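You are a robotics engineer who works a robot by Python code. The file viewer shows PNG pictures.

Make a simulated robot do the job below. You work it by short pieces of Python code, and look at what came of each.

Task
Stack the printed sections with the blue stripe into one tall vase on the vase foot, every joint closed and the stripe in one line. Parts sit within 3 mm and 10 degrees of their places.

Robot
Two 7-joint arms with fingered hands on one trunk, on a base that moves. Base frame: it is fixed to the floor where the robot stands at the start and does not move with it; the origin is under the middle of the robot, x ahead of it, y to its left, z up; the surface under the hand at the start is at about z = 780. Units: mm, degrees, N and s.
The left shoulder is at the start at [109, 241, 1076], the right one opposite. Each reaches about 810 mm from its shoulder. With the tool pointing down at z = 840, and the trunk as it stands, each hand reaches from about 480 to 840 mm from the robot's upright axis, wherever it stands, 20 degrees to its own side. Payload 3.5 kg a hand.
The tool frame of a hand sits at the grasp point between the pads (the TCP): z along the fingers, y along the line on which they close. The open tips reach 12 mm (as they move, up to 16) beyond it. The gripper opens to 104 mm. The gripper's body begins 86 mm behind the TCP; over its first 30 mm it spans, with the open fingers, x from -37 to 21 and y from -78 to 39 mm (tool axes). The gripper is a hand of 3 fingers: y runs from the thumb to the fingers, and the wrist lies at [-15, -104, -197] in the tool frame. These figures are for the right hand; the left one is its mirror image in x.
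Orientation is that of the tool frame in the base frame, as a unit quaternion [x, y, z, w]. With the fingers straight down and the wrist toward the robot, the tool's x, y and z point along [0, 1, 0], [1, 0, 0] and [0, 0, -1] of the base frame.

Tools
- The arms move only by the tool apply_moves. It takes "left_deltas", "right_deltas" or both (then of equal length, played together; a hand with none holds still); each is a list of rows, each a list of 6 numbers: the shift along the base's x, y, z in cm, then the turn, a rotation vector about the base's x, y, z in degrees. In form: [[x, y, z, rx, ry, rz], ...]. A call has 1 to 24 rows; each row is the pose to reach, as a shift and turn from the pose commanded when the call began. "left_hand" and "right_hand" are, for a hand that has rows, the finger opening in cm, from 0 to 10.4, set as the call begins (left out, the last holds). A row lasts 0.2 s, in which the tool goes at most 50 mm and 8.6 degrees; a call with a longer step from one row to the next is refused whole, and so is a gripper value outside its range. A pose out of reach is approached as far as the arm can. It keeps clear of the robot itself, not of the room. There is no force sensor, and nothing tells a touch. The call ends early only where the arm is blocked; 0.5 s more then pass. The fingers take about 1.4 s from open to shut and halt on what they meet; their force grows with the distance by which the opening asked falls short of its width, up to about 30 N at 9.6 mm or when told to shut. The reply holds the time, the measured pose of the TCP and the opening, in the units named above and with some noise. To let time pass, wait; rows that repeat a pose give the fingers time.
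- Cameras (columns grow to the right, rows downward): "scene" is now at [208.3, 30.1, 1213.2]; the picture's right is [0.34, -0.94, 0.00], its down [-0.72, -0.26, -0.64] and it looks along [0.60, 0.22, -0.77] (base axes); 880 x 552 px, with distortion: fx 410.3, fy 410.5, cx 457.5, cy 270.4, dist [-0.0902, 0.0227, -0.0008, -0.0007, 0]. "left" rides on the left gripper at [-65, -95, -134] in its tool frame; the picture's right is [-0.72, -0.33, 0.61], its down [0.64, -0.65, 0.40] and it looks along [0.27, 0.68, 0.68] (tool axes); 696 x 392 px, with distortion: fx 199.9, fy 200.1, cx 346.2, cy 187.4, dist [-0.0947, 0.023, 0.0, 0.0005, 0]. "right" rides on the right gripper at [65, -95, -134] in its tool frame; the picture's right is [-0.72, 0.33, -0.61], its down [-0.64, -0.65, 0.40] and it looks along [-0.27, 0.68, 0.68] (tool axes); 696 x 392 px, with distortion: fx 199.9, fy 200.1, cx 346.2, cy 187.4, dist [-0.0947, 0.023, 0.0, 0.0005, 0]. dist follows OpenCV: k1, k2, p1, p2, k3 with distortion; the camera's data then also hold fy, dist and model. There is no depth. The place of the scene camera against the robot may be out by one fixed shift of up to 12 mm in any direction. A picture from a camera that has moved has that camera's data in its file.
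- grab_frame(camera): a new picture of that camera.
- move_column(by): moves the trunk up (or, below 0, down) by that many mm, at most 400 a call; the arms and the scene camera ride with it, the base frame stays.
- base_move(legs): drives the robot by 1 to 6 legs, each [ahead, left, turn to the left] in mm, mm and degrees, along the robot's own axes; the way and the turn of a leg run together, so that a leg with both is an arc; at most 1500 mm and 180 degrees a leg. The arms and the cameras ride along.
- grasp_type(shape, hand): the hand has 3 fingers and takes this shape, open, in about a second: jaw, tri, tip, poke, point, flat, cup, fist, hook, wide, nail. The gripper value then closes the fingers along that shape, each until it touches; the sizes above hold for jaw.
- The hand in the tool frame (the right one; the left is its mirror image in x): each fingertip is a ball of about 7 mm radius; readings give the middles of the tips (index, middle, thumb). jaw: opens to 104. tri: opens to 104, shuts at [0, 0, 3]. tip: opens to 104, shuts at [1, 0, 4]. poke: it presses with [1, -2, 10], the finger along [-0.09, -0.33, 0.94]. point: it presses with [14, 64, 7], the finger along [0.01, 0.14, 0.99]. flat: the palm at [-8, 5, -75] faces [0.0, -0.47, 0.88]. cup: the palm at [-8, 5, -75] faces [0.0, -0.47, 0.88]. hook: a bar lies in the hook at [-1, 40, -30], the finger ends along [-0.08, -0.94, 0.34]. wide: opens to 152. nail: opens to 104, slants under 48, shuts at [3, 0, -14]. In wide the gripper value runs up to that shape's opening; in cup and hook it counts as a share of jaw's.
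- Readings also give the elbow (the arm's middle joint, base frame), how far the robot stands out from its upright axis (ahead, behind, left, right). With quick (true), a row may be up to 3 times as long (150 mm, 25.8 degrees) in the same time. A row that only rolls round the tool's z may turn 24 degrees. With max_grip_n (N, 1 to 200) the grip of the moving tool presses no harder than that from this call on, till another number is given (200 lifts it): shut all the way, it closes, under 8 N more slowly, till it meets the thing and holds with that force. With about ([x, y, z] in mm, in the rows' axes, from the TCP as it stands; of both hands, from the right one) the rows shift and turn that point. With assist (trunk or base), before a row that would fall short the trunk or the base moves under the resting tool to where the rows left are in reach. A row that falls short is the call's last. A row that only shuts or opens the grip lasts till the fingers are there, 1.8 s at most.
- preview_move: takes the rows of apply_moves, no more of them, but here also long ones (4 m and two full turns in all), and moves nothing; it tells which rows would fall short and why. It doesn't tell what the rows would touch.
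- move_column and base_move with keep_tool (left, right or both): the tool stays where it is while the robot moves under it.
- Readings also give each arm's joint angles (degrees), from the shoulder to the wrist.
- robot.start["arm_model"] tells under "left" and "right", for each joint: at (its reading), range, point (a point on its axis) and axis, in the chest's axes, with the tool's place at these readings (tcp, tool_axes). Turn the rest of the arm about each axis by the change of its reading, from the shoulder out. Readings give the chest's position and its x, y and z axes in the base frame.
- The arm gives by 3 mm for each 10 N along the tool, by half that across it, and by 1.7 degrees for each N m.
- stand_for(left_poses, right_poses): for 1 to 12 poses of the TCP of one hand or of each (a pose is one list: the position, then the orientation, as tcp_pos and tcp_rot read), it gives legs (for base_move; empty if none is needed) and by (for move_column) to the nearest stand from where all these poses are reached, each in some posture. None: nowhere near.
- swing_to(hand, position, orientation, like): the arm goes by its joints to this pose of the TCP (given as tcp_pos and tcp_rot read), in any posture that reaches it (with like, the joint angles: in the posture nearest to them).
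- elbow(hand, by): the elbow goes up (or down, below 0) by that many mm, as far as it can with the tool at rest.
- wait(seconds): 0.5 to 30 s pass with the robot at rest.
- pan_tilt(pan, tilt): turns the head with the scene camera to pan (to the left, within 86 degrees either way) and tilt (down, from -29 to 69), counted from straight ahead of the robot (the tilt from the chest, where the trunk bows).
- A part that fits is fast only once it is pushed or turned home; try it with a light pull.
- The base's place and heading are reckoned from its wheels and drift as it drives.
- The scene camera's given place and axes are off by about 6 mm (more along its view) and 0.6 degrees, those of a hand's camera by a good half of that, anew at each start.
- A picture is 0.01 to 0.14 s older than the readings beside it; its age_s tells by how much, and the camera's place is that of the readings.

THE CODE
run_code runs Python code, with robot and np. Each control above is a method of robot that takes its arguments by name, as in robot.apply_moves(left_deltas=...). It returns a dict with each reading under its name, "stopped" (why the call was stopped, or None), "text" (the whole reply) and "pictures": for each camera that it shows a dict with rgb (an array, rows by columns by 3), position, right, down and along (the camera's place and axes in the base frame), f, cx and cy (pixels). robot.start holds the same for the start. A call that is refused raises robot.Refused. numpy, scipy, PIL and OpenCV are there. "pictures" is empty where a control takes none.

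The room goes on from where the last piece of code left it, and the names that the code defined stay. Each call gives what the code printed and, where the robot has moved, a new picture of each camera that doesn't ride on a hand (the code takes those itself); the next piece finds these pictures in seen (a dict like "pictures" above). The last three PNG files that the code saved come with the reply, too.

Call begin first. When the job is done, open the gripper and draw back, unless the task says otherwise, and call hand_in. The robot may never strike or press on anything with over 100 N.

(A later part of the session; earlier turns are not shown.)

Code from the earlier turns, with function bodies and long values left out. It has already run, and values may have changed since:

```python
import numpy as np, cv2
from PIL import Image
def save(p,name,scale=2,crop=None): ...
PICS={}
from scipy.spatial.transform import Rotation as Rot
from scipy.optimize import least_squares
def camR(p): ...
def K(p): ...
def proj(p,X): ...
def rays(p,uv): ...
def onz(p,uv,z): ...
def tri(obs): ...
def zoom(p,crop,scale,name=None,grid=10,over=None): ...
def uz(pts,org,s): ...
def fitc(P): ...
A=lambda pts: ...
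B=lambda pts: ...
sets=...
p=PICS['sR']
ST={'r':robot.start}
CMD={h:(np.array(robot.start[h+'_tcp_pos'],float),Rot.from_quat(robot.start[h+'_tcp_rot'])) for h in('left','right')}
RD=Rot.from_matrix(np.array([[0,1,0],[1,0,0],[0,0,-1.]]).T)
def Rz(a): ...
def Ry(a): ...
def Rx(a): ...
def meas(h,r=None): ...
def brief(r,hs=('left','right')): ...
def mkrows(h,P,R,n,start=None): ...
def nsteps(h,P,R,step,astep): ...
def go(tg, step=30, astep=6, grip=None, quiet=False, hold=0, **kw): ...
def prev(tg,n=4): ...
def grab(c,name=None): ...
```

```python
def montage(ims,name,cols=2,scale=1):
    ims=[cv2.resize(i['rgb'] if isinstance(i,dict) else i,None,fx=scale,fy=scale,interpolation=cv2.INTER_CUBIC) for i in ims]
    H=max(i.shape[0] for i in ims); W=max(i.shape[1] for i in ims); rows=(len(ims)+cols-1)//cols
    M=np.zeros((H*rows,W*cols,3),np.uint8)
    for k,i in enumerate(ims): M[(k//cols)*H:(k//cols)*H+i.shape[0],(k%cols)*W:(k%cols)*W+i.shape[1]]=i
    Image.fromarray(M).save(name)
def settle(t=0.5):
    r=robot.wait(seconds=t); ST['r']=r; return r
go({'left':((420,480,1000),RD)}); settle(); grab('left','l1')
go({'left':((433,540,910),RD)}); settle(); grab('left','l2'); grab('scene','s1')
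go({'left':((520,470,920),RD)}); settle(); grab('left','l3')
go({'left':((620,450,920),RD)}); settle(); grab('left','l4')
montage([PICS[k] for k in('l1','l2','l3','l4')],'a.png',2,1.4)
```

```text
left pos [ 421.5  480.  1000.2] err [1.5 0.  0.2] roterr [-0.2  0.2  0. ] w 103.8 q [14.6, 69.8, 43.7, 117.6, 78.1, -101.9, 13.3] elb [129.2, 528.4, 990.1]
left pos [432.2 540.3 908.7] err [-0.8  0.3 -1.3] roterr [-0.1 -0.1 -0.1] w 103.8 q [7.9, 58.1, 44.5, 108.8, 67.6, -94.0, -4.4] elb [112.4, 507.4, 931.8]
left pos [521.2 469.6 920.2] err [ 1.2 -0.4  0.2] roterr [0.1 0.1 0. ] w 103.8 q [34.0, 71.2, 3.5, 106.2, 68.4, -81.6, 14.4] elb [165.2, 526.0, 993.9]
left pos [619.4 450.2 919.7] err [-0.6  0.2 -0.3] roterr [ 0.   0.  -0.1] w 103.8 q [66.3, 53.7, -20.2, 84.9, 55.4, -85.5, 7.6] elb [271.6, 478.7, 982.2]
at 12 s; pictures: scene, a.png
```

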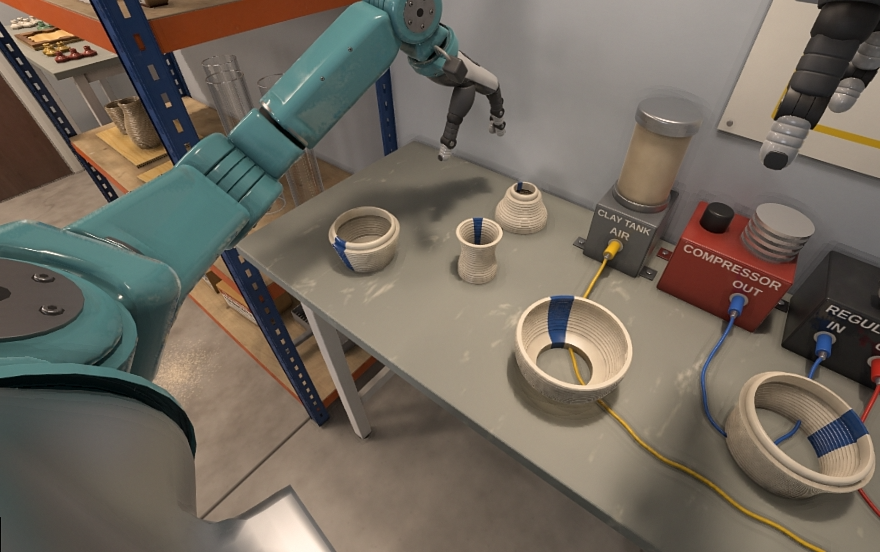

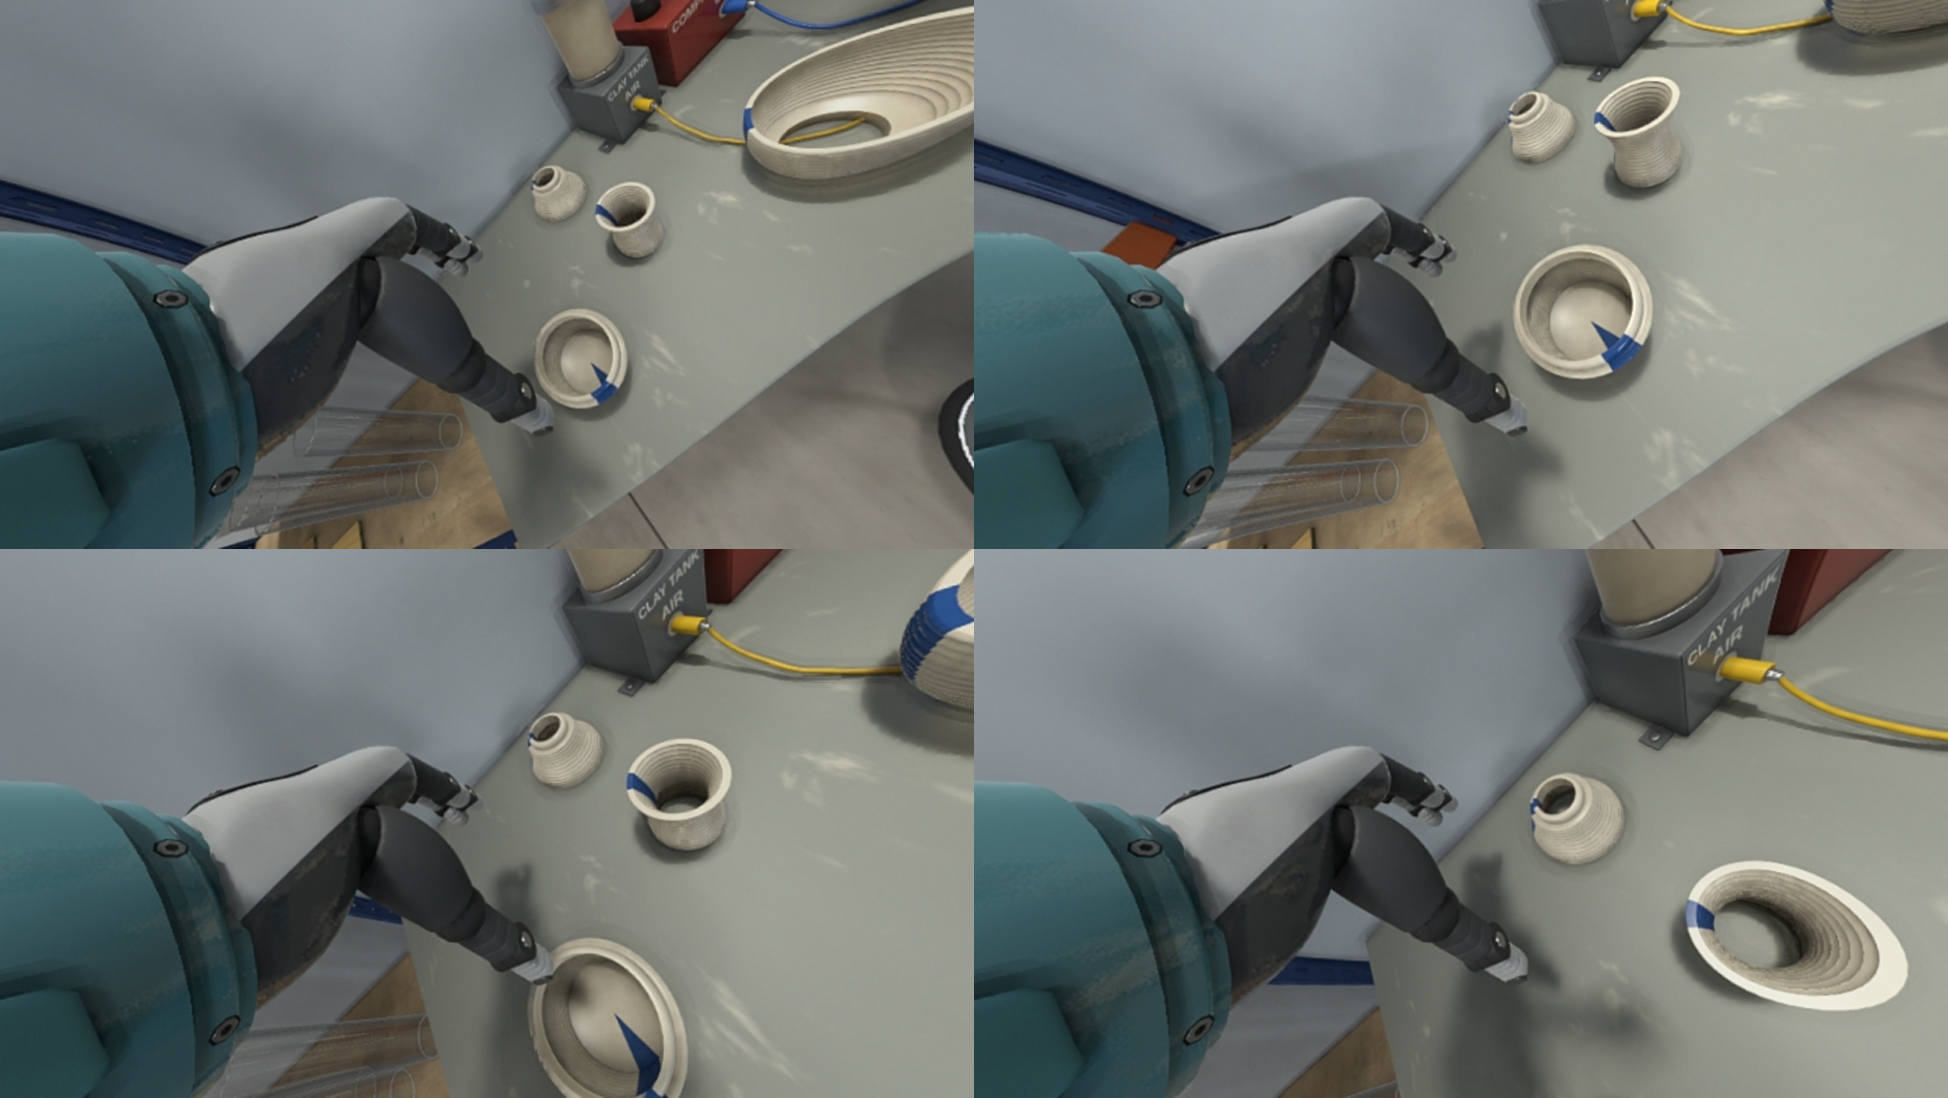

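```python
go({'left':((540,400,940),Rz(-25)*RD),'right':((520,-100,1020),RD)}); settle(); grab('left','l5'); grab('right','r1')
go({'left':((400,470,900),Rz(25)*RD),'right':((540,-130,920),RD)}); settle(); grab('left','l6'); grab('right','r2')
go({'left':((470,260,930),Rz(-10)*RD),'right':((600,-170,960),Rz(20)*RD)}); settle(); grab('left','l7'); grab('right','r3')
go({'left':((420,480,1000),RD)},quiet=True)
go({'right':((470,80,930),Rz(20)*RD)}); settle(); grab('right','r4')
montage([PICS[k] for k in('l5','l6','l7')],'a.png',2,1.4)
montage([PICS[k] for k in('r1','r2','r3','r4')],'b.png',2,1.4)
```

```text
left pos [540.5 400.5 939.9] err [ 0.5  0.5 -0.1] roterr [-0.3 -0.  -0.2] w 103.8 q [53.5, 62.2, -9.8, 101.4, 76.6, -87.8, -5.8] elb [220.9, 504.1, 985.5]
right pos [ 518.8  -99.9 1018.6] err [-1.2  0.1 -1.4] roterr [0. 0. 0.] w 103.5 q [119.5, 33.5, -80.4, 115.5, 72.6, -95.2, 79.7] elb [368.1, -382.5, 1157.6]
left pos [401.4 472.2 901.1] err [1.4 2.2 1.1] roterr [-0.1 -0.5  0.2] w 103.8 q [-0.2, 54.7, 42.6, 134.6, 51.5, -101.6, 35.5] elb [89.0, 497.7, 922.9]
right pos [ 540.3 -130.6  920.2] err [ 0.3 -0.6  0.2] roterr [0. 0. 0.] w 103.5 q [108.7, 40.1, -87.9, 119.2, 59.2, -85.8, 79.7] elb [355.5, -412.5, 1101.0]
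left pos [468.1 261.6 930. ] err [-1.9  1.6  0. ] roterr [0.4 0.3 0. ] w 103.8 q [56.7, 57.0, -22.0, 136.2, 60.7, -99.6, 43.0] elb [243.8, 485.1, 973.3]
right pos [ 599.9 -170.7  959.6] err [-0.1 -0.7 -0.4] roterr [ 0.3 -0.2 -0.2] w 103.5 q [109.2, 46.1, -82.7, 103.3, 72.8, -70.4, 40.2] elb [334.9, -436.7, 1103.1]
right pos [469.   78.6 931.4] err [-1.  -1.4  1.4] roterr [ 0.1  0.1 -0.2] w 103.5 q [110.9, 6.8, -87.1, 109.1, 61.0, -86.8, 83.4] elb [407.6, -246.5, 1115.9]
at 25 s; pictures: scene, a.png, b.png
```

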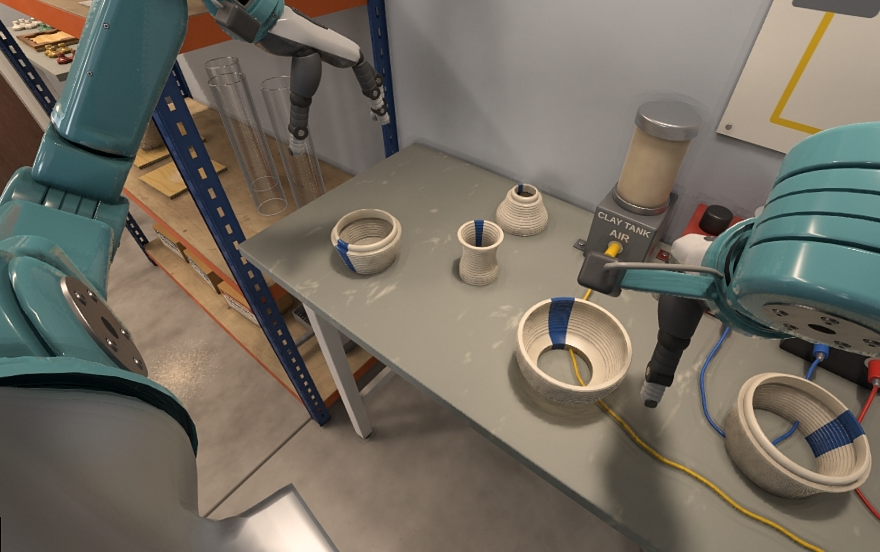

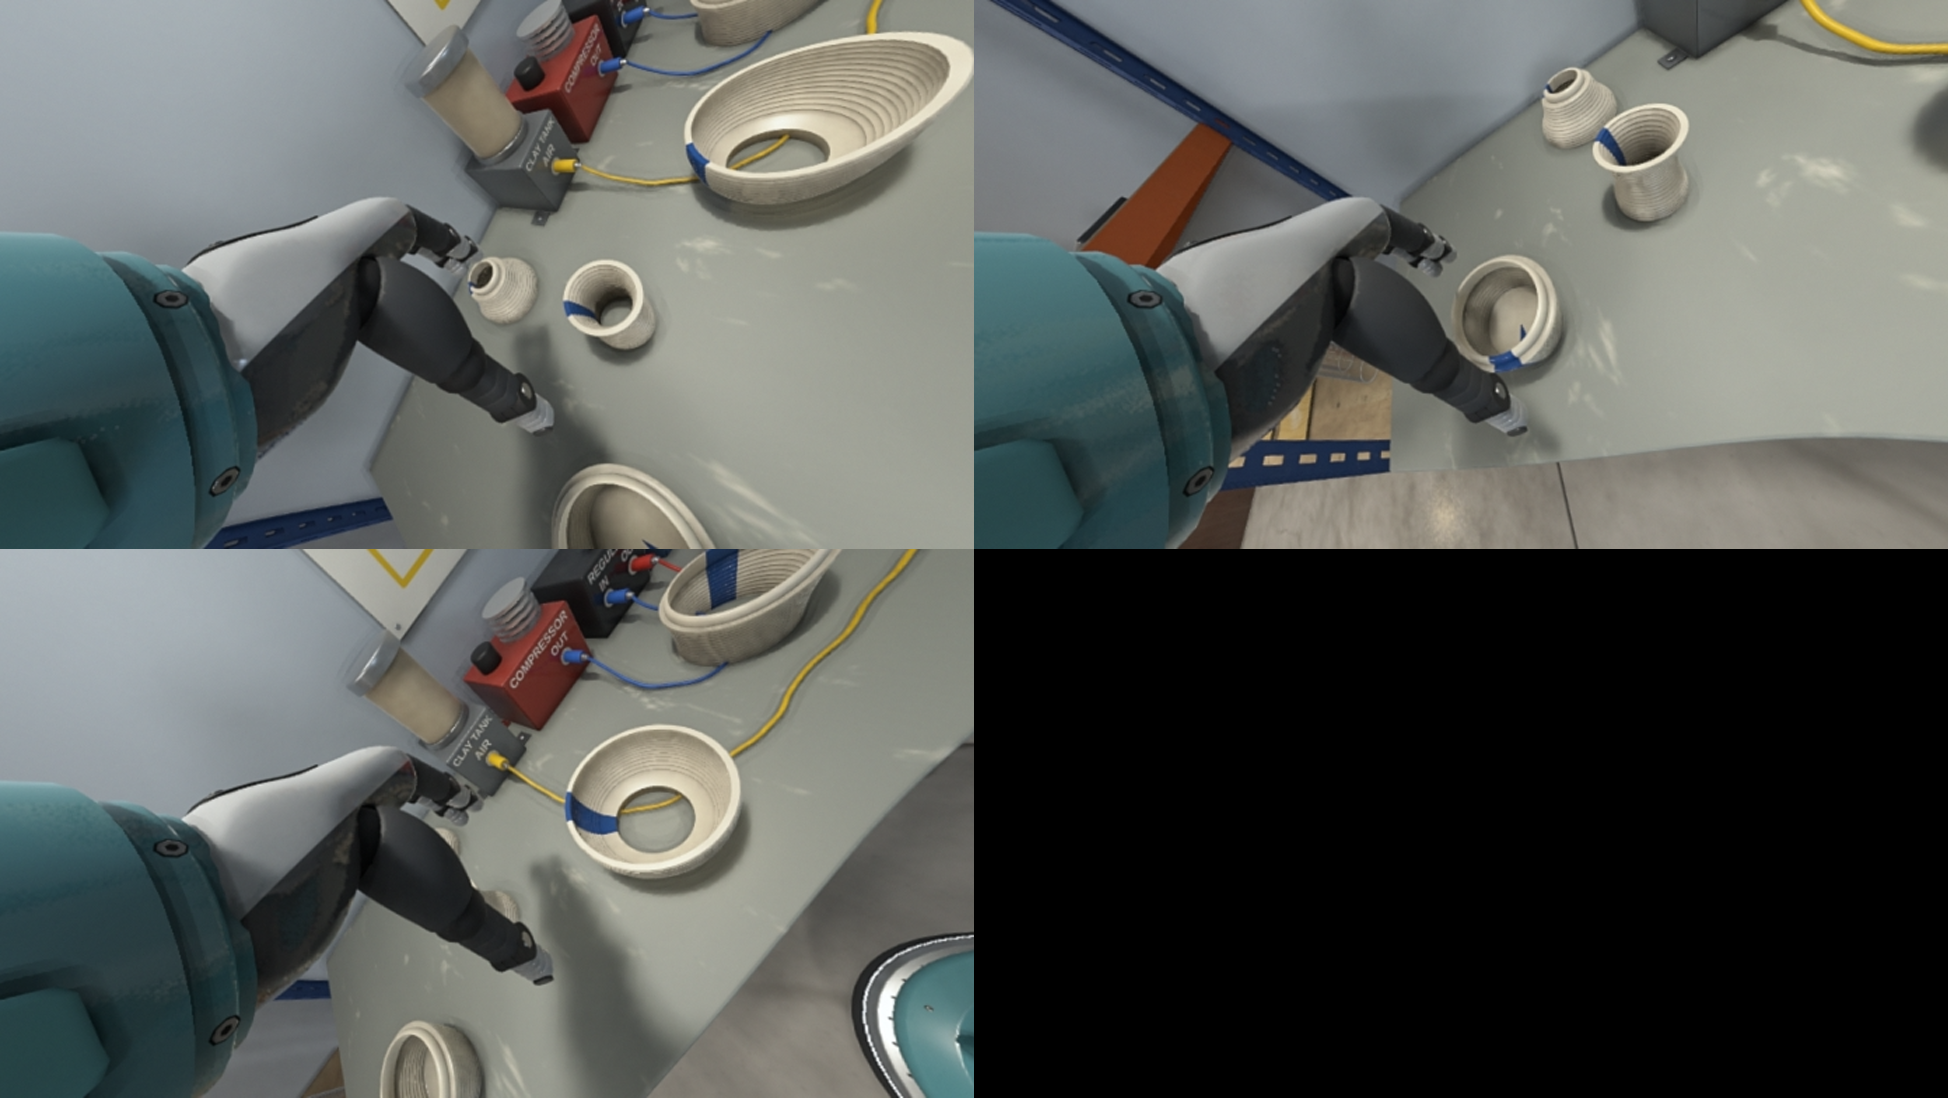

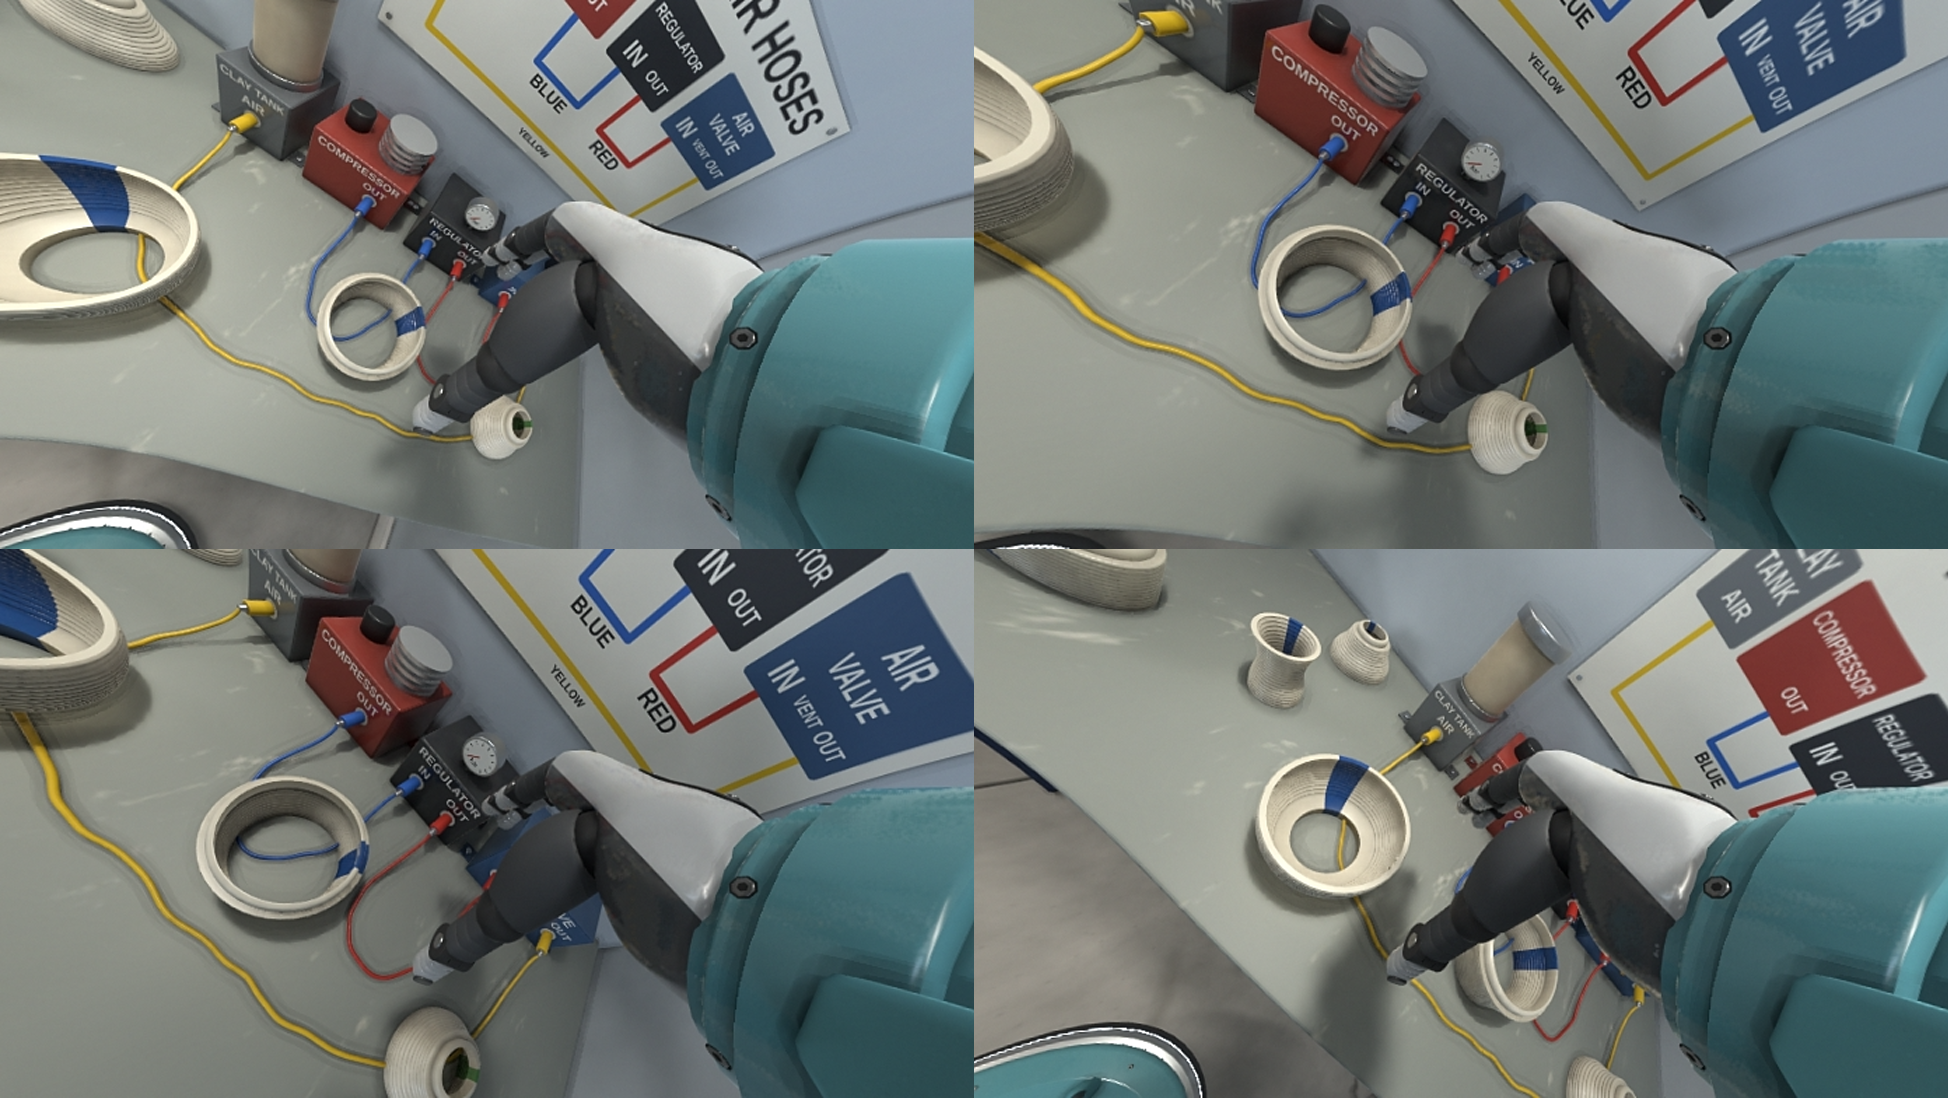

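```python
X0,X1,Y0,Y1=280,800,-400,740
def ortho(p,z=780,res=1.0,box=(X0,X1,Y0,Y1)):
    xs=np.arange(box[1],box[0],-res); ys=np.arange(box[3],box[2],-res)
    G=np.stack(np.meshgrid(xs,ys,indexing='ij'),-1).reshape(-1,2)
    G=np.c_[G,np.full(len(G),z)]
    c=(G-p['position'])@camR(p).T
    ok=(c[:,2]>10)&(np.hypot(c[:,0],c[:,1])<2.4*c[:,2])
    uv=proj(p,G); uv[~ok]=-100
    m=uv.reshape(len(xs),len(ys),2).astype(np.float32)
    return cv2.remap(p['rgb'],m[...,0],m[...,1],cv2.INTER_CUBIC)
montage([ortho(PICS[k]) for k in('s0','l1','l5','r4','r1','l7')],'a.png',2,0.85)
```

```text
at 25 s; pictures: a.png
```

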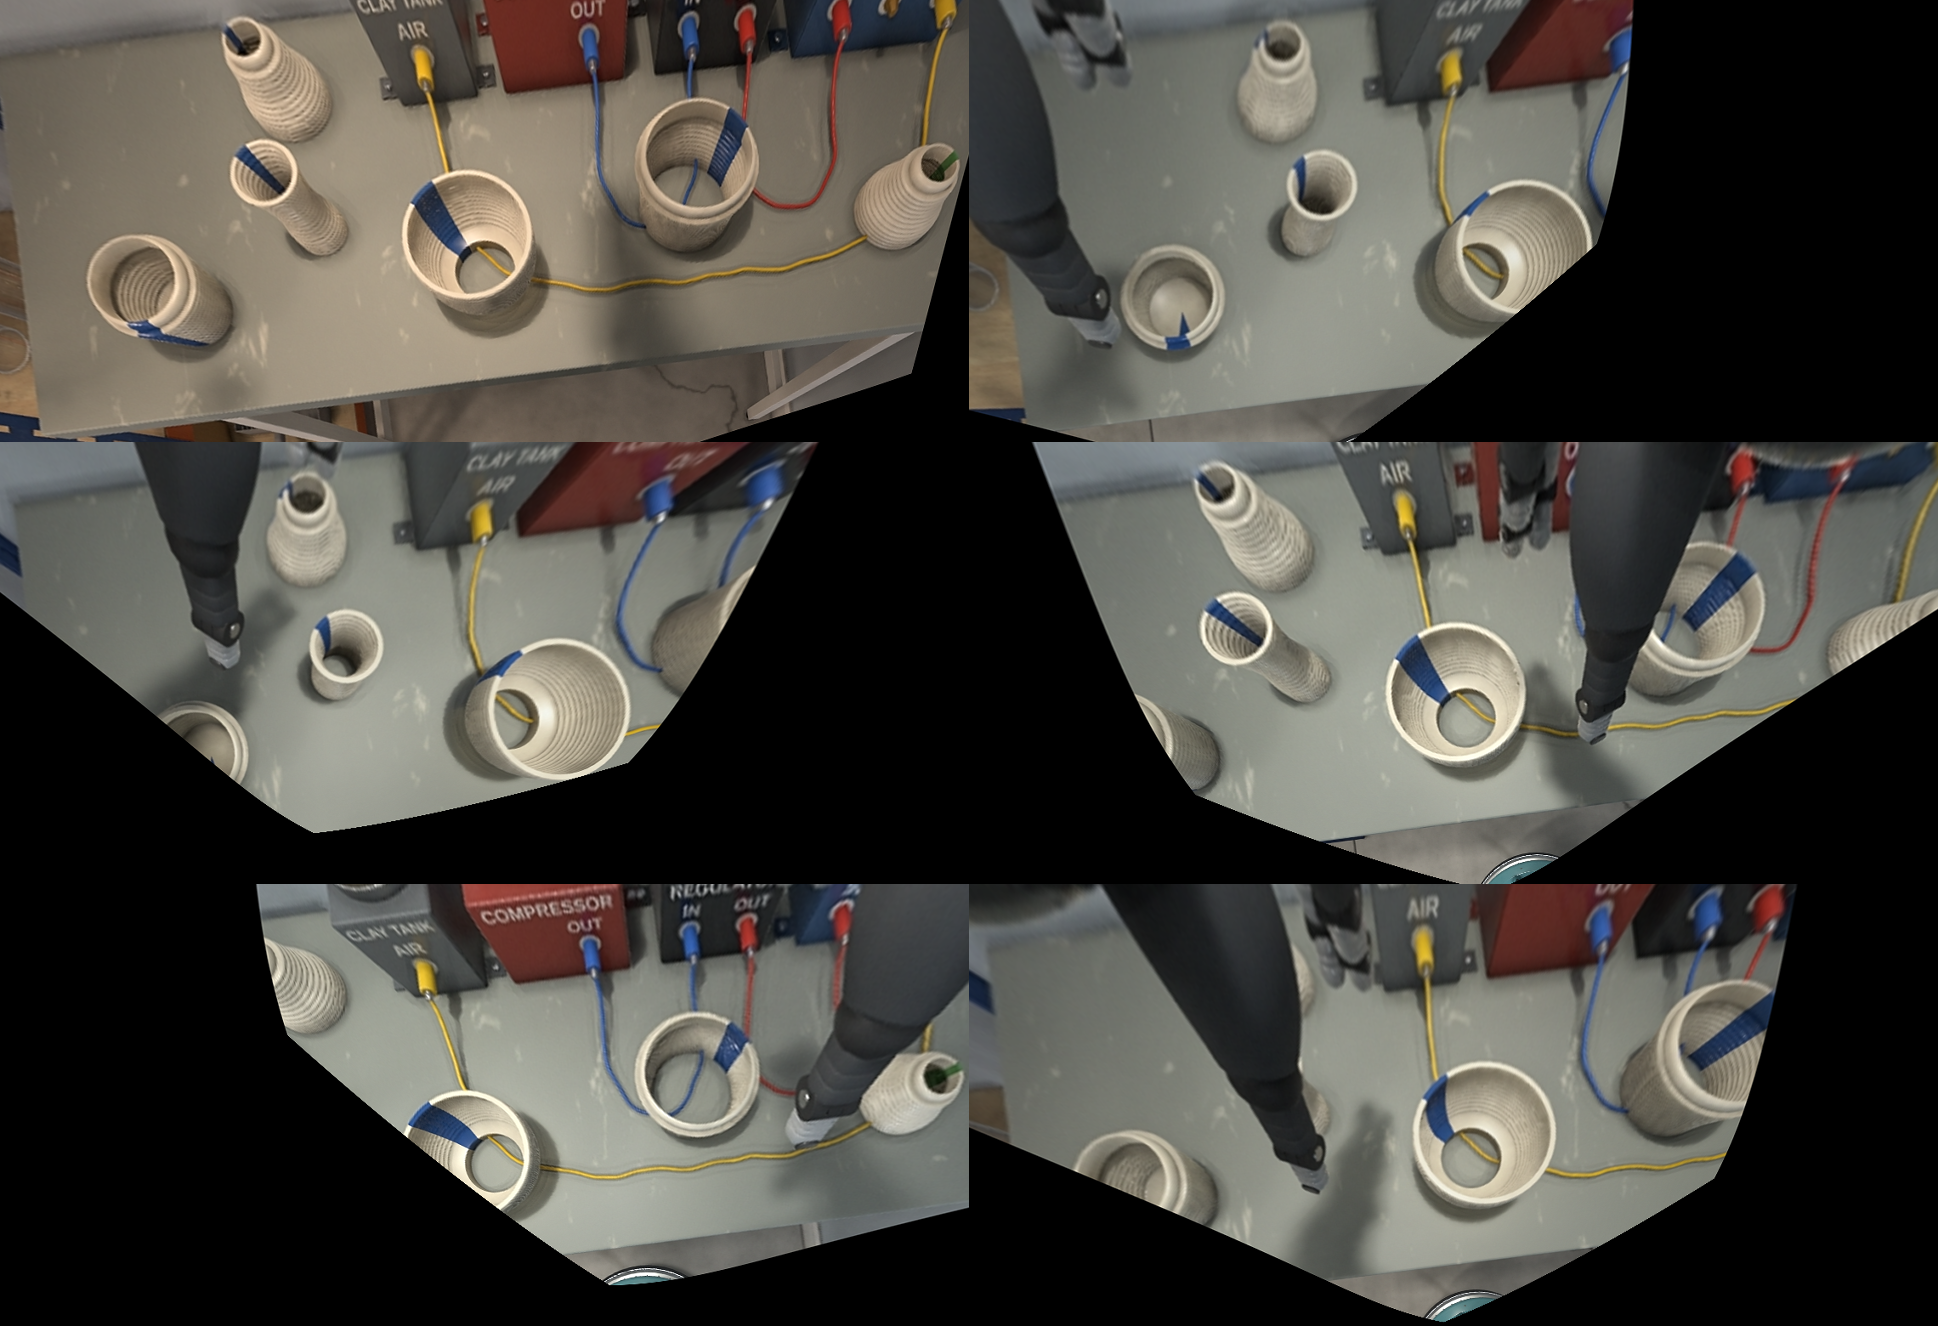

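```python
stains=[(182,184),(216,222),(265,333),(238,345),(125,405),(180,385),(157,138),(195,135),(400,325),(385,280),(477,133),(515,165),(592,205),(770,238),(478,383),(62,110),(85,95),(75,188),(355,170),(265,360),(432,338),(592,255),(822,268),(580,185)]
SP=np.array([[800-r/.85,740-c/.85] for c,r in stains])
def hp(im):
    g=im.astype(np.float32).mean(2); 
    return cv2.GaussianBlur(g,(0,0),1.2)/(cv2.GaussianBlur(g,(0,0),8)+1)-1
def patch(p,xy,h,z=780): return ortho(p,z,1.0,(xy[0]-h-.5,xy[0]+h,xy[1]-h-.5,xy[1]+h))
def sub(c):
    i,j=np.unravel_index(c.argmax(),c.shape)
    if i in(0,c.shape[0]-1) or j in(0,c.shape[1]-1): return None
    di=.5*(c[i-1,j]-c[i+1,j])/(c[i-1,j]-2*c[i,j]+c[i+1,j]); dj=.5*(c[i,j-1]-c[i,j+1])/(c[i,j-1]-2*c[i,j]+c[i,j+1])
    return i+di,j+dj,c[i,j]
def matchst(p,H=16,S=14,thr=0.75,pc=None,z=780,ref=None):
    out=[]; pc=pc or p
    for k,xy in enumerate(SP):
        T=hp(patch(PICS['s0'],xy,H+10))[10:-10,10:-10]
        c0=xy if ref is None else ref[k]
        raw=patch(pc,c0,H+S+10,z)
        if (raw.sum(2)==0)[10:-10,10:-10].mean()>0.1: continue
        I=hp(raw)[10:-10,10:-10]
        s=sub(cv2.matchTemplate(I,T,cv2.TM_CCOEFF_NORMED))
        if s is None or s[2]<thr: continue
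        X=[c0[0]-(s[0]-S),c0[1]-(s[1]-S),z]
        out.append((k,proj(pc,X)[0],s[2],np.array(X[:2])-xy))
    return out
OBS={}
for n,p in PICS.items():
    OBS[n]=matchst(p)
    print(n,len(OBS[n]),[(k,tuple(d.round(0))) for k,_,_,d in OBS[n]][:30] if n in('l1','r4','sL') else np.median([d for *_,d in OBS[n]],0).round(1) if OBS[n] else '')
```

```text
s0 24 [-0. -0.]
sR 8 [5.7 3. ]
sL 17 [(0, (np.float64(-4.0), np.float64(-4.0))), (1, (np.float64(-3.0), np.float64(-4.0))), (2, (np.float64(-3.0), np.float64(-4.0))), (3, (np.float64(-2.0), np.float64(-4.0))), (4, (np.float64(-2.0), np.float64(-5.0))), (5, (np.float64(-3.0), np.float64(-4.0))), (8, (np.float64(-2.0), np.float64(-3.0))), (9, (np.float64(-3.0), np.float64(-3.0))), (10, (np.float64(-3.0), np.float64(-3.0))), (11, (np.float64(3.0), np.float64(-2.0))), (12, (np.float64(-2.0), np.float64(-3.0))), (14, (np.float64(-4.0), np.float64(12.0))), (17, (np.float64(-4.0), np.float64(-5.0))), (19, (np.float64(-3.0), np.float64(-4.0))), (20, (np.float64(-3.0), np.float64(-7.0))), (21, (np.float64(-2.0), np.float64(-3.0))), (23, (np.float64(-3.0), np.float64(-3.0)))]
l0 2 [ 2.2 -0.4]
r0 6 [-3.1 -9. ]
l1 1 [(20, (np.float64(4.0), np.float64(-13.0)))]
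l2 0 
s1 17 [-2.7 -3.9]
l3 0 
l4 0 
l5 3 [ -0.2 -12.7]
r1 4 [ -4.1 -10.2]
l6 0 
r2 3 [ -3.9 -12.6]
l7 4 [ -1.1 -12.8]
r3 1 [ -1.8 -10.4]
r4 4 [(10, (np.float64(-7.0), np.float64(-12.0))), (11, (np.float64(-5.0), np.float64(-10.0))), (14, (np.float64(-2.0), np.float64(10.0))), (23, (np.float64(-4.0), np.float64(-9.0)))]
at 25 s; pictures: none, as the robot has not moved
```

```python
np.set_printoptions(suppress=True,linewidth=200)
for n,p in PICS.items():
    o=matchst(p,S=28,thr=0.7)
    OBS[n]=o
    print(n,len(o),' '.join(f"{k}:({d[0]:.0f},{d[1]:.0f},{s:.2f})" for k,_,s,d in o))
```

```text
s0 24 0:(-0,-0,1.00) 1:(0,0,1.00) 2:(0,-0,1.00) 3:(-0,0,1.00) 4:(0,0,0.95) 5:(-0,-0,0.98) 6:(0,-0,1.00) 7:(-0,-0,0.99) 8:(-0,-0,1.00) 9:(-0,0,0.99) 10:(-0,-0,1.00) 11:(0,-0,1.00) 12:(-0,0,1.00) 13:(-0,-0,0.97) 14:(-0,-0,1.00) 15:(-0,0,0.99) 16:(-0,0,0.98) 17:(-0,0,1.00) 18:(-0,0,0.99) 19:(0,-0,1.00) 20:(0,-0,1.00) 21:(-0,0,0.99) 22:(-0,0,1.00) 23:(0,-0,1.00)
sR 8 9:(5,5,0.80) 10:(7,4,0.99) 11:(-17,-7,0.80) 12:(6,3,0.95) 13:(5,2,0.94) 21:(6,3,0.95) 22:(5,2,0.94) 23:(6,3,0.96)
sL 17 0:(-4,-4,0.99) 1:(-3,-4,0.93) 2:(-3,-4,0.99) 3:(-2,-4,0.96) 4:(-2,-5,0.94) 5:(-3,-4,0.96) 8:(-2,-3,0.98) 9:(-3,-3,0.97) 10:(-3,-3,0.98) 11:(3,-2,0.90) 12:(-2,-3,0.93) 14:(-5,19,0.99) 17:(-4,-5,0.98) 19:(-3,-4,0.99) 20:(-3,-7,0.97) 21:(-2,-3,0.93) 23:(-3,-3,0.97)
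l0 14 0:(-1,-18,0.97) 1:(1,-18,0.85) 2:(0,-17,0.99) 3:(-1,-18,0.95) 4:(2,-20,0.87) 8:(0,-15,0.96) 9:(-0,-15,0.92) 10:(1,-15,0.96) 12:(2,-15,0.76) 14:(-4,27,0.98) 19:(1,-17,0.99) 20:(4,-15,0.96) 21:(12,15,0.78) 23:(1,-14,0.90)
r0 10 0:(-8,-20,0.99) 1:(-6,-19,0.95) 8:(-2,-14,0.97) 9:(-4,-14,0.95) 10:(-6,-11,0.97) 12:(-3,-9,0.94) 14:(-3,11,0.98) 21:(-2,-9,0.91) 22:(-2,-7,0.87) 23:(-4,-9,0.95)
l1 11 0:(-1,-17,0.99) 1:(1,-17,0.88) 2:(-1,-17,0.98) 3:(-3,-18,0.91) 4:(2,-19,0.73) 5:(0,-18,0.94) 8:(-0,-15,0.98) 9:(-0,-15,0.93) 10:(0,-16,0.89) 19:(-0,-17,0.98) 20:(-2,-18,0.97)
l2 5 0:(-3,-17,0.99) 2:(-2,-17,0.96) 5:(-1,-19,0.94) 9:(-1,-15,0.95) 19:(-1,-17,0.97)
s1 17 0:(-4,-4,0.98) 1:(-3,-4,0.94) 2:(-3,-4,0.99) 3:(-3,-4,0.96) 4:(-2,-5,0.92) 5:(-3,-4,0.96) 8:(-2,-3,0.97) 9:(-3,-3,0.96) 10:(-3,-3,0.99) 11:(3,-2,0.91) 12:(-2,-3,0.93) 14:(-5,19,0.99) 17:(-4,-5,0.98) 19:(-3,-4,0.99) 20:(-2,-4,0.97) 21:(-2,-3,0.94) 23:(-3,-3,0.97)
l3 3 1:(-2,-17,0.93) 2:(-2,-17,0.98) 9:(-2,-14,0.94)
l4 1 17:(-2,-20,0.96)
l5 5 8:(-1,-13,0.97) 9:(-1,-14,0.92) 10:(-2,-14,0.89) 20:(2,-11,0.97) 23:(-0,-13,0.79)
r1 4 10:(-7,-13,0.98) 12:(-4,-10,0.92) 21:(-2,-10,0.84) 23:(-5,-10,0.94)
l6 7 0:(-0,-16,0.99) 1:(2,-16,0.83) 2:(0,-16,0.99) 3:(1,-17,0.97) 5:(9,14,0.71) 9:(1,-15,0.95) 19:(1,-16,0.99)
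r2 5 10:(-7,-17,0.97) 12:(-4,-13,0.92) 21:(-2,-13,0.83) 22:(-4,-4,0.71) 23:(-4,-12,0.94)
l7 10 0:(-3,-19,0.98) 1:(-2,-18,0.93) 10:(-2,-13,0.96) 11:(8,-27,0.80) 12:(-0,-13,0.85) 14:(-1,4,0.97) 17:(-4,-24,0.97) 20:(-3,-18,0.98) 21:(6,15,0.76) 23:(-1,-13,0.96)
r3 4 10:(-6,-18,0.98) 13:(-2,-10,0.87) 21:(-1,-14,0.89) 23:(-4,-14,0.90)
r4 9 0:(-9,-22,0.99) 2:(-3,-20,0.99) 8:(-3,-15,0.97) 9:(-4,-15,0.93) 10:(-7,-12,0.97) 11:(-5,-10,0.96) 14:(-2,10,0.98) 20:(-11,-26,0.96) 23:(-4,-9,0.96)
at 25 s; pictures: none, as the robot has not moved
```

```python
for n,p in PICS.items():
    if p['cam']!='scene':
        P,R=meas(p['cam'],p['st']); 
        print(n,R.inv().apply(p['position']-P).round(1),R.inv().apply(p['along']).round(3),R.inv().apply(p['right']).round(3))
CAL={'left':np.zeros(6),'right':np.zeros(6),'scene':np.zeros(9)}
def corr(p,cal=None,d=None):
    c=(cal or CAL)[p['cam']]; q=dict(p); R=camR(p)
    q['position']=p['position']+c[:3]@R+(c[6:9] if len(c)>6 else 0)
    w=c[3:6]+(d[3:] if d is not None else 0)
    if d is not None: q['position']=q['position']+d[:3]
    R2=Rot.from_rotvec(np.radians(w)).as_matrix()@R
    q['right'],q['down'],q['along']=R2
    return q
bad={11,14,20}
def clean(o):
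    o=[x for x in o if x[0] not in bad and x[2]>0.82]
    if not o: return o
    m=np.median([x[3] for x in o],0)
    return [x for x in o if np.linalg.norm(x[3]-m)<11]
OB={n:clean(o) for n,o in OBS.items()}
def unpack(x):
    return {'left':x[:6],'right':x[6:12],'scene':x[12:21]},x[21],x[22:22+2*len(SP)].reshape(-1,2)
def res(x):
    cal,zt,S=unpack(x); out=[]
    for n,o in OB.items():
        if not o: continue
        q=corr(PICS[n],cal); ks=[a[0] for a in o]
        out.append(((proj(q,np.c_[S[ks],np.full(len(ks),zt)])-np.array([a[1] for a in o]))/0.4).ravel())
    out+= [cal['left']/[2.5,2.5,2.5,.3,.3,.3],cal['right']/[2.5,2.5,2.5,.3,.3,.3],cal['scene']/[4,4,6,.5,.5,.5,7,7,7],[(zt-780)/10],(S-SP).ravel()/100]
    return np.concatenate(out)
x0=np.r_[np.zeros(21),780,SP.ravel()]
s=least_squares(res,x0,loss='soft_l1')
cal,zt,S=unpack(s.x)
cov=np.linalg.inv(s.jac.T@s.jac); sd=np.sqrt(np.diag(cov))
print({k:v.round(2) for k,v in cal.items()},zt); print(sd[:22].round(2))
for n,o in OB.items():
    if o:
        q=corr(PICS[n],cal); ks=[a[0] for a in o]
        e=proj(q,np.c_[S[ks],np.full(len(ks),zt)])-np.array([a[1] for a in o]); print(n,len(o),e.mean(0).round(2),np.sqrt((e**2).mean()).round(2))
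```

```text
l0 [ -64.2  -93.4 -134.5] [0.268 0.683 0.68 ] [-0.72  -0.327  0.612]
r0 [  64.9  -95.6 -134.1] [-0.268  0.684  0.678] [-0.719  0.327 -0.614]
l1 [ -65.2  -94.4 -133.5] [0.27  0.682 0.679] [-0.718 -0.327  0.614]
l2 [ -66.9  -94.3 -132.6] [0.272 0.682 0.678] [-0.719 -0.325  0.615]
l3 [ -65.4  -94.9 -132.8] [0.272 0.682 0.679] [-0.719 -0.325  0.615]
l4 [ -66.5  -92.1 -134.3] [0.27  0.683 0.679] [-0.72  -0.325  0.614]
l5 [ -65.1  -94.8 -133.5] [0.267 0.685 0.678] [-0.718 -0.327  0.614]
r1 [  66.5  -95.2 -134.5] [-0.27   0.684  0.678] [-0.719  0.326 -0.615]
l6 [ -65.9  -93.9 -134.2] [0.269 0.682 0.68 ] [-0.72  -0.327  0.612]
r2 [  64.3  -95.5 -134.6] [-0.269  0.684  0.678] [-0.719  0.326 -0.614]
l7 [ -66.3  -94.6 -132.7] [0.268 0.686 0.677] [-0.719 -0.325  0.615]
r3 [  64.3  -96.4 -133.8] [-0.267  0.684  0.679] [-0.719  0.328 -0.612]
r4 [  66.   -95.9 -134.5] [-0.269  0.683  0.679] [-0.718  0.327 -0.614]
{'left': array([-0.59,  1.25,  3.41,  0.33,  0.01, -0.1 ]), 'right': array([ 1.19, -1.31, -1.05, -0.07, -0.1 , -0.25]), 'scene': array([ 4.9 ,  0.81,  3.97, -0.11, -0.16,  0.19, -2.94, -4.25, -2.92])} 776.9422604201662
[1.39 1.08 1.51 0.07 0.09 0.08 1.45 1.2  1.55 0.09 0.09 0.08 0.81 1.67 1.74 0.09 0.08 0.05 0.66 0.67 3.04 2.12]
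s0 21 [-0.02 -0.03] 0.15
sR 6 [ 0.04 -0.01] 0.11
sL 14 [0.02 0.03] 0.12
l0 10 [ 0.09 -0.07] 0.19
r0 9 [ 0.01 -0.08] 0.16
l1 9 [0.02 0.03] 0.44
l2 5 [-0.41 -0.08] 0.38
s1 14 [0.01 0.01] 0.11
l3 3 [-0.44 -0.33] 0.45
l4 1 [0.1  0.17] 0.14
l5 3 [0.56 0.02] 0.54
r1 4 [0.52 0.44] 0.51
l6 6 [0.2  0.27] 0.35
r2 4 [-0.33 -0.36] 0.39
l7 6 [-0.19 -0.03] 0.35
r3 4 [ 0.   -0.32] 0.36
r4 6 [0.01 0.35] 0.32
at 25 s; pictures: none, as the robot has not moved
```

```python
cmdlog={'l0':((340.1,369.1,1105.7),RD),'r0':((488.1,71.1,1127),RD),'l1':((420,480,1000),RD),'l2':((433,540,910),RD),'l3':((520,470,920),RD),'l4':((620,450,920),RD),
'l5':((540,400,940),Rz(-25)*RD),'r1':((520,-100,1020),RD),'l6':((400,470,900),Rz(25)*RD),'r2':((540,-130,920),RD),'l7':((470,260,930),Rz(-10)*RD),'r3':((600,-170,960),Rz(20)*RD),'r4':((470,80,930),Rz(20)*RD)}
MNT={}
for h in('left','right'):
    L=[(meas(h,p['st']),p) for p in PICS.values() if p['cam']==h]
    t=np.mean([R.inv().apply(p['position']-P) for (P,R),p in L],0)
    Rm=Rot.from_matrix([R.inv().as_matrix()@camR(p).T for (P,R),p in L]).mean()
    MNT[h]=(t,Rm); print(h,t,Rm.as_matrix().T.round(4))
def frompose(p,P,R):
    q=dict(p); t,Rm=MNT[p['cam']]; q['position']=np.array(P)+R.apply(t); q['right'],q['down'],q['along']=(R*Rm).as_matrix().T; return q
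P0=dict(PICS)
for mode in('rep','tcp','cmd'):
    for n,p in P0.items():
        if p['cam']=='scene' or mode=='rep': PICS[n]=p
        elif mode=='tcp': PICS[n]=frompose(p,*meas(p['cam'],p['st']))
        else: PICS[n]=frompose(p,*cmdlog[n])
    s=least_squares(res,x0,loss='soft_l1'); cal,zt,S=unpack(s.x)
    print(mode,round(s.cost,1),{k:v.round(2) for k,v in cal.items()},zt)
PICS.update(P0)
for n in cmdlog:
    p=PICS[n]; q=frompose(p,*cmdlog[n]); print(n,(p['position']-q['position']).round(1),(meas(p['cam'],p['st'])[0]-cmdlog[n][0]).round(1))
```

```text
left [ -65.69307368  -94.06649546 -133.53231098] [[-0.719  -0.3261  0.6138]
 [ 0.6406 -0.6535  0.4033]
 [ 0.2696  0.6831  0.6787]]
right [  65.2090465   -95.72632274 -134.28698697] [[-0.7187  0.3265 -0.6139]
 [-0.6413 -0.6524  0.4038]
 [-0.2686  0.6839  0.6783]]
rep 47.7 {'left': array([-0.59,  1.25,  3.41,  0.33,  0.01, -0.1 ]), 'right': array([ 1.19, -1.31, -1.05, -0.07, -0.1 , -0.25]), 'scene': array([ 4.9 ,  0.81,  3.97, -0.11, -0.16,  0.19, -2.94, -4.25, -2.92])} 776.9422604201662
tcp 53.2 {'left': array([-0.  ,  1.11,  1.97,  0.26,  0.21, -0.23]), 'right': array([ 0.61, -2.66, -1.48, -0.08, -0.08, -0.2 ]), 'scene': array([ 5.27,  1.09,  3.16, -0.16, -0.09,  0.21, -1.95, -3.08, -3.26])} 778.8471170249516
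cmd 99.5 {'left': array([ 0.91, -4.  ,  3.64,  0.29,  0.19, -0.28]), 'right': array([ 2.88, -0.59, -0.2 , -0.06, -0.28, -0.47]), 'scene': array([ 5.5 ,  1.3 ,  2.83, -0.19, -0.21,  0.08,  0.42, -5.02, -3.6 ])} 779.2173735162186
l0 [0.7 1.5 1. ] [0. 0. 0.]
r0 [ 0.1 -0.3 -0.2] [0. 0. 0.]
l1 [0.7 0.5 0.5] [ 1.3 -0.3  0.5]
l2 [-1.4 -1.  -1.8] [-0.9 -0.1 -0.9]
l3 [ 0.2 -0.1 -0.6] [ 1.3 -0.7  0.1]
l4 [ 1.  -0.2  0.4] [-0.7  0.3 -0.4]
l5 [0.5 1.6 0.1] [ 0.8  0.2 -0.1]
r1 [-0.7  1.4 -0.9] [-1.2  0.1 -1.1]
l6 [0.7 1.9 1.4] [1.1 2.2 1.1]
r2 [ 0.3 -1.6  0.6] [ 0.1 -0.7  0.3]
l7 [-1.5  0.3 -0.5] [-1.7  1.5 -0.1]
r3 [-0.6 -2.  -1.7] [ 0.  -0.9 -0.9]
r4 [-1.5 -0.2  1.6] [-1.4 -1.2  1.2]
at 25 s; pictures: none, as the robot has not moved
```

```python
def avgpose(p):
    if p['cam']=='scene' or p.get('avg'): return p
    q=frompose(p,*meas(p['cam'],p['st'])); q['position']=(q['position']+p['position'])/2
    R=Rot.from_matrix([camR(q),camR(p)]).mean().as_matrix(); q['right'],q['down'],q['along']=R; q['avg']=True; q['raw']={k:p[k] for k in('position','right','down','along')}
    return q
for n in PICS: PICS[n]=avgpose(PICS[n])
s=least_squares(res,x0,loss='soft_l1'); cal,zt,S=unpack(s.x); CAL=cal; ZT=zt; SPW=S.copy()
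print(round(s.cost,1),{k:v.round(2) for k,v in cal.items()},zt)
def look(p,X,size,out=480,up=(0,0,1)):
    # virtual pinhole view aimed at X
    a=np.array(X,float)-p['position']; d=np.linalg.norm(a); a/=d
    r=np.cross(a,up); r/=np.linalg.norm(r); dn=np.cross(a,r)
    g=(np.arange(out)-(out-1)/2)/out*size
    U,V=np.meshgrid(g,g); G=np.array(X)+U[...,None]*r+V[...,None]*dn
    uv=proj(p,G.reshape(-1,3)).reshape(out,out,2).astype(np.float32)
    im=cv2.remap(p['rgb'],uv[...,0],uv[...,1],cv2.INTER_CUBIC)
    q={'position':p['position'],'right':r,'down':dn,'along':a,'f':d*out/size,'fy':d*out/size,'cx':(out-1)/2,'cy':(out-1)/2,'dist':np.zeros(5),'rgb':im}
    return q
C0={'foot':(432,489,815),'belly':(555,-75,815),'bowl':(473,153,815),'cone':(675,380,810),'neck':(527,346,815)}
V=[('foot','l2'),('foot','l3'),('foot','r4'),('foot','s1'),('belly','r2'),('belly','r3'),('belly','l7'),('belly','sR')]
montage([look(corr(PICS[n]),C0[k],160) for k,n in V],'a.png',4)
V=[('bowl','l3'),('bowl','r2'),('bowl','l5'),('bowl','r3'),('cone','l4'),('cone','r1'),('neck','l4'),('neck','l2')]
montage([look(corr(PICS[n]),C0[k],160 if k=='bowl' else 120) for k,n in V],'b.png',4)
```

```text
40.9 {'left': array([-0.32,  1.24,  2.74,  0.3 ,  0.11, -0.17]), 'right': array([ 0.89, -1.98, -1.2 , -0.08, -0.09, -0.21]), 'scene': array([ 5.03,  0.98,  3.61, -0.13, -0.12,  0.2 , -2.43, -3.71, -3.1 ])} 777.769838574634
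at 25 s; pictures: a.png, b.png
```

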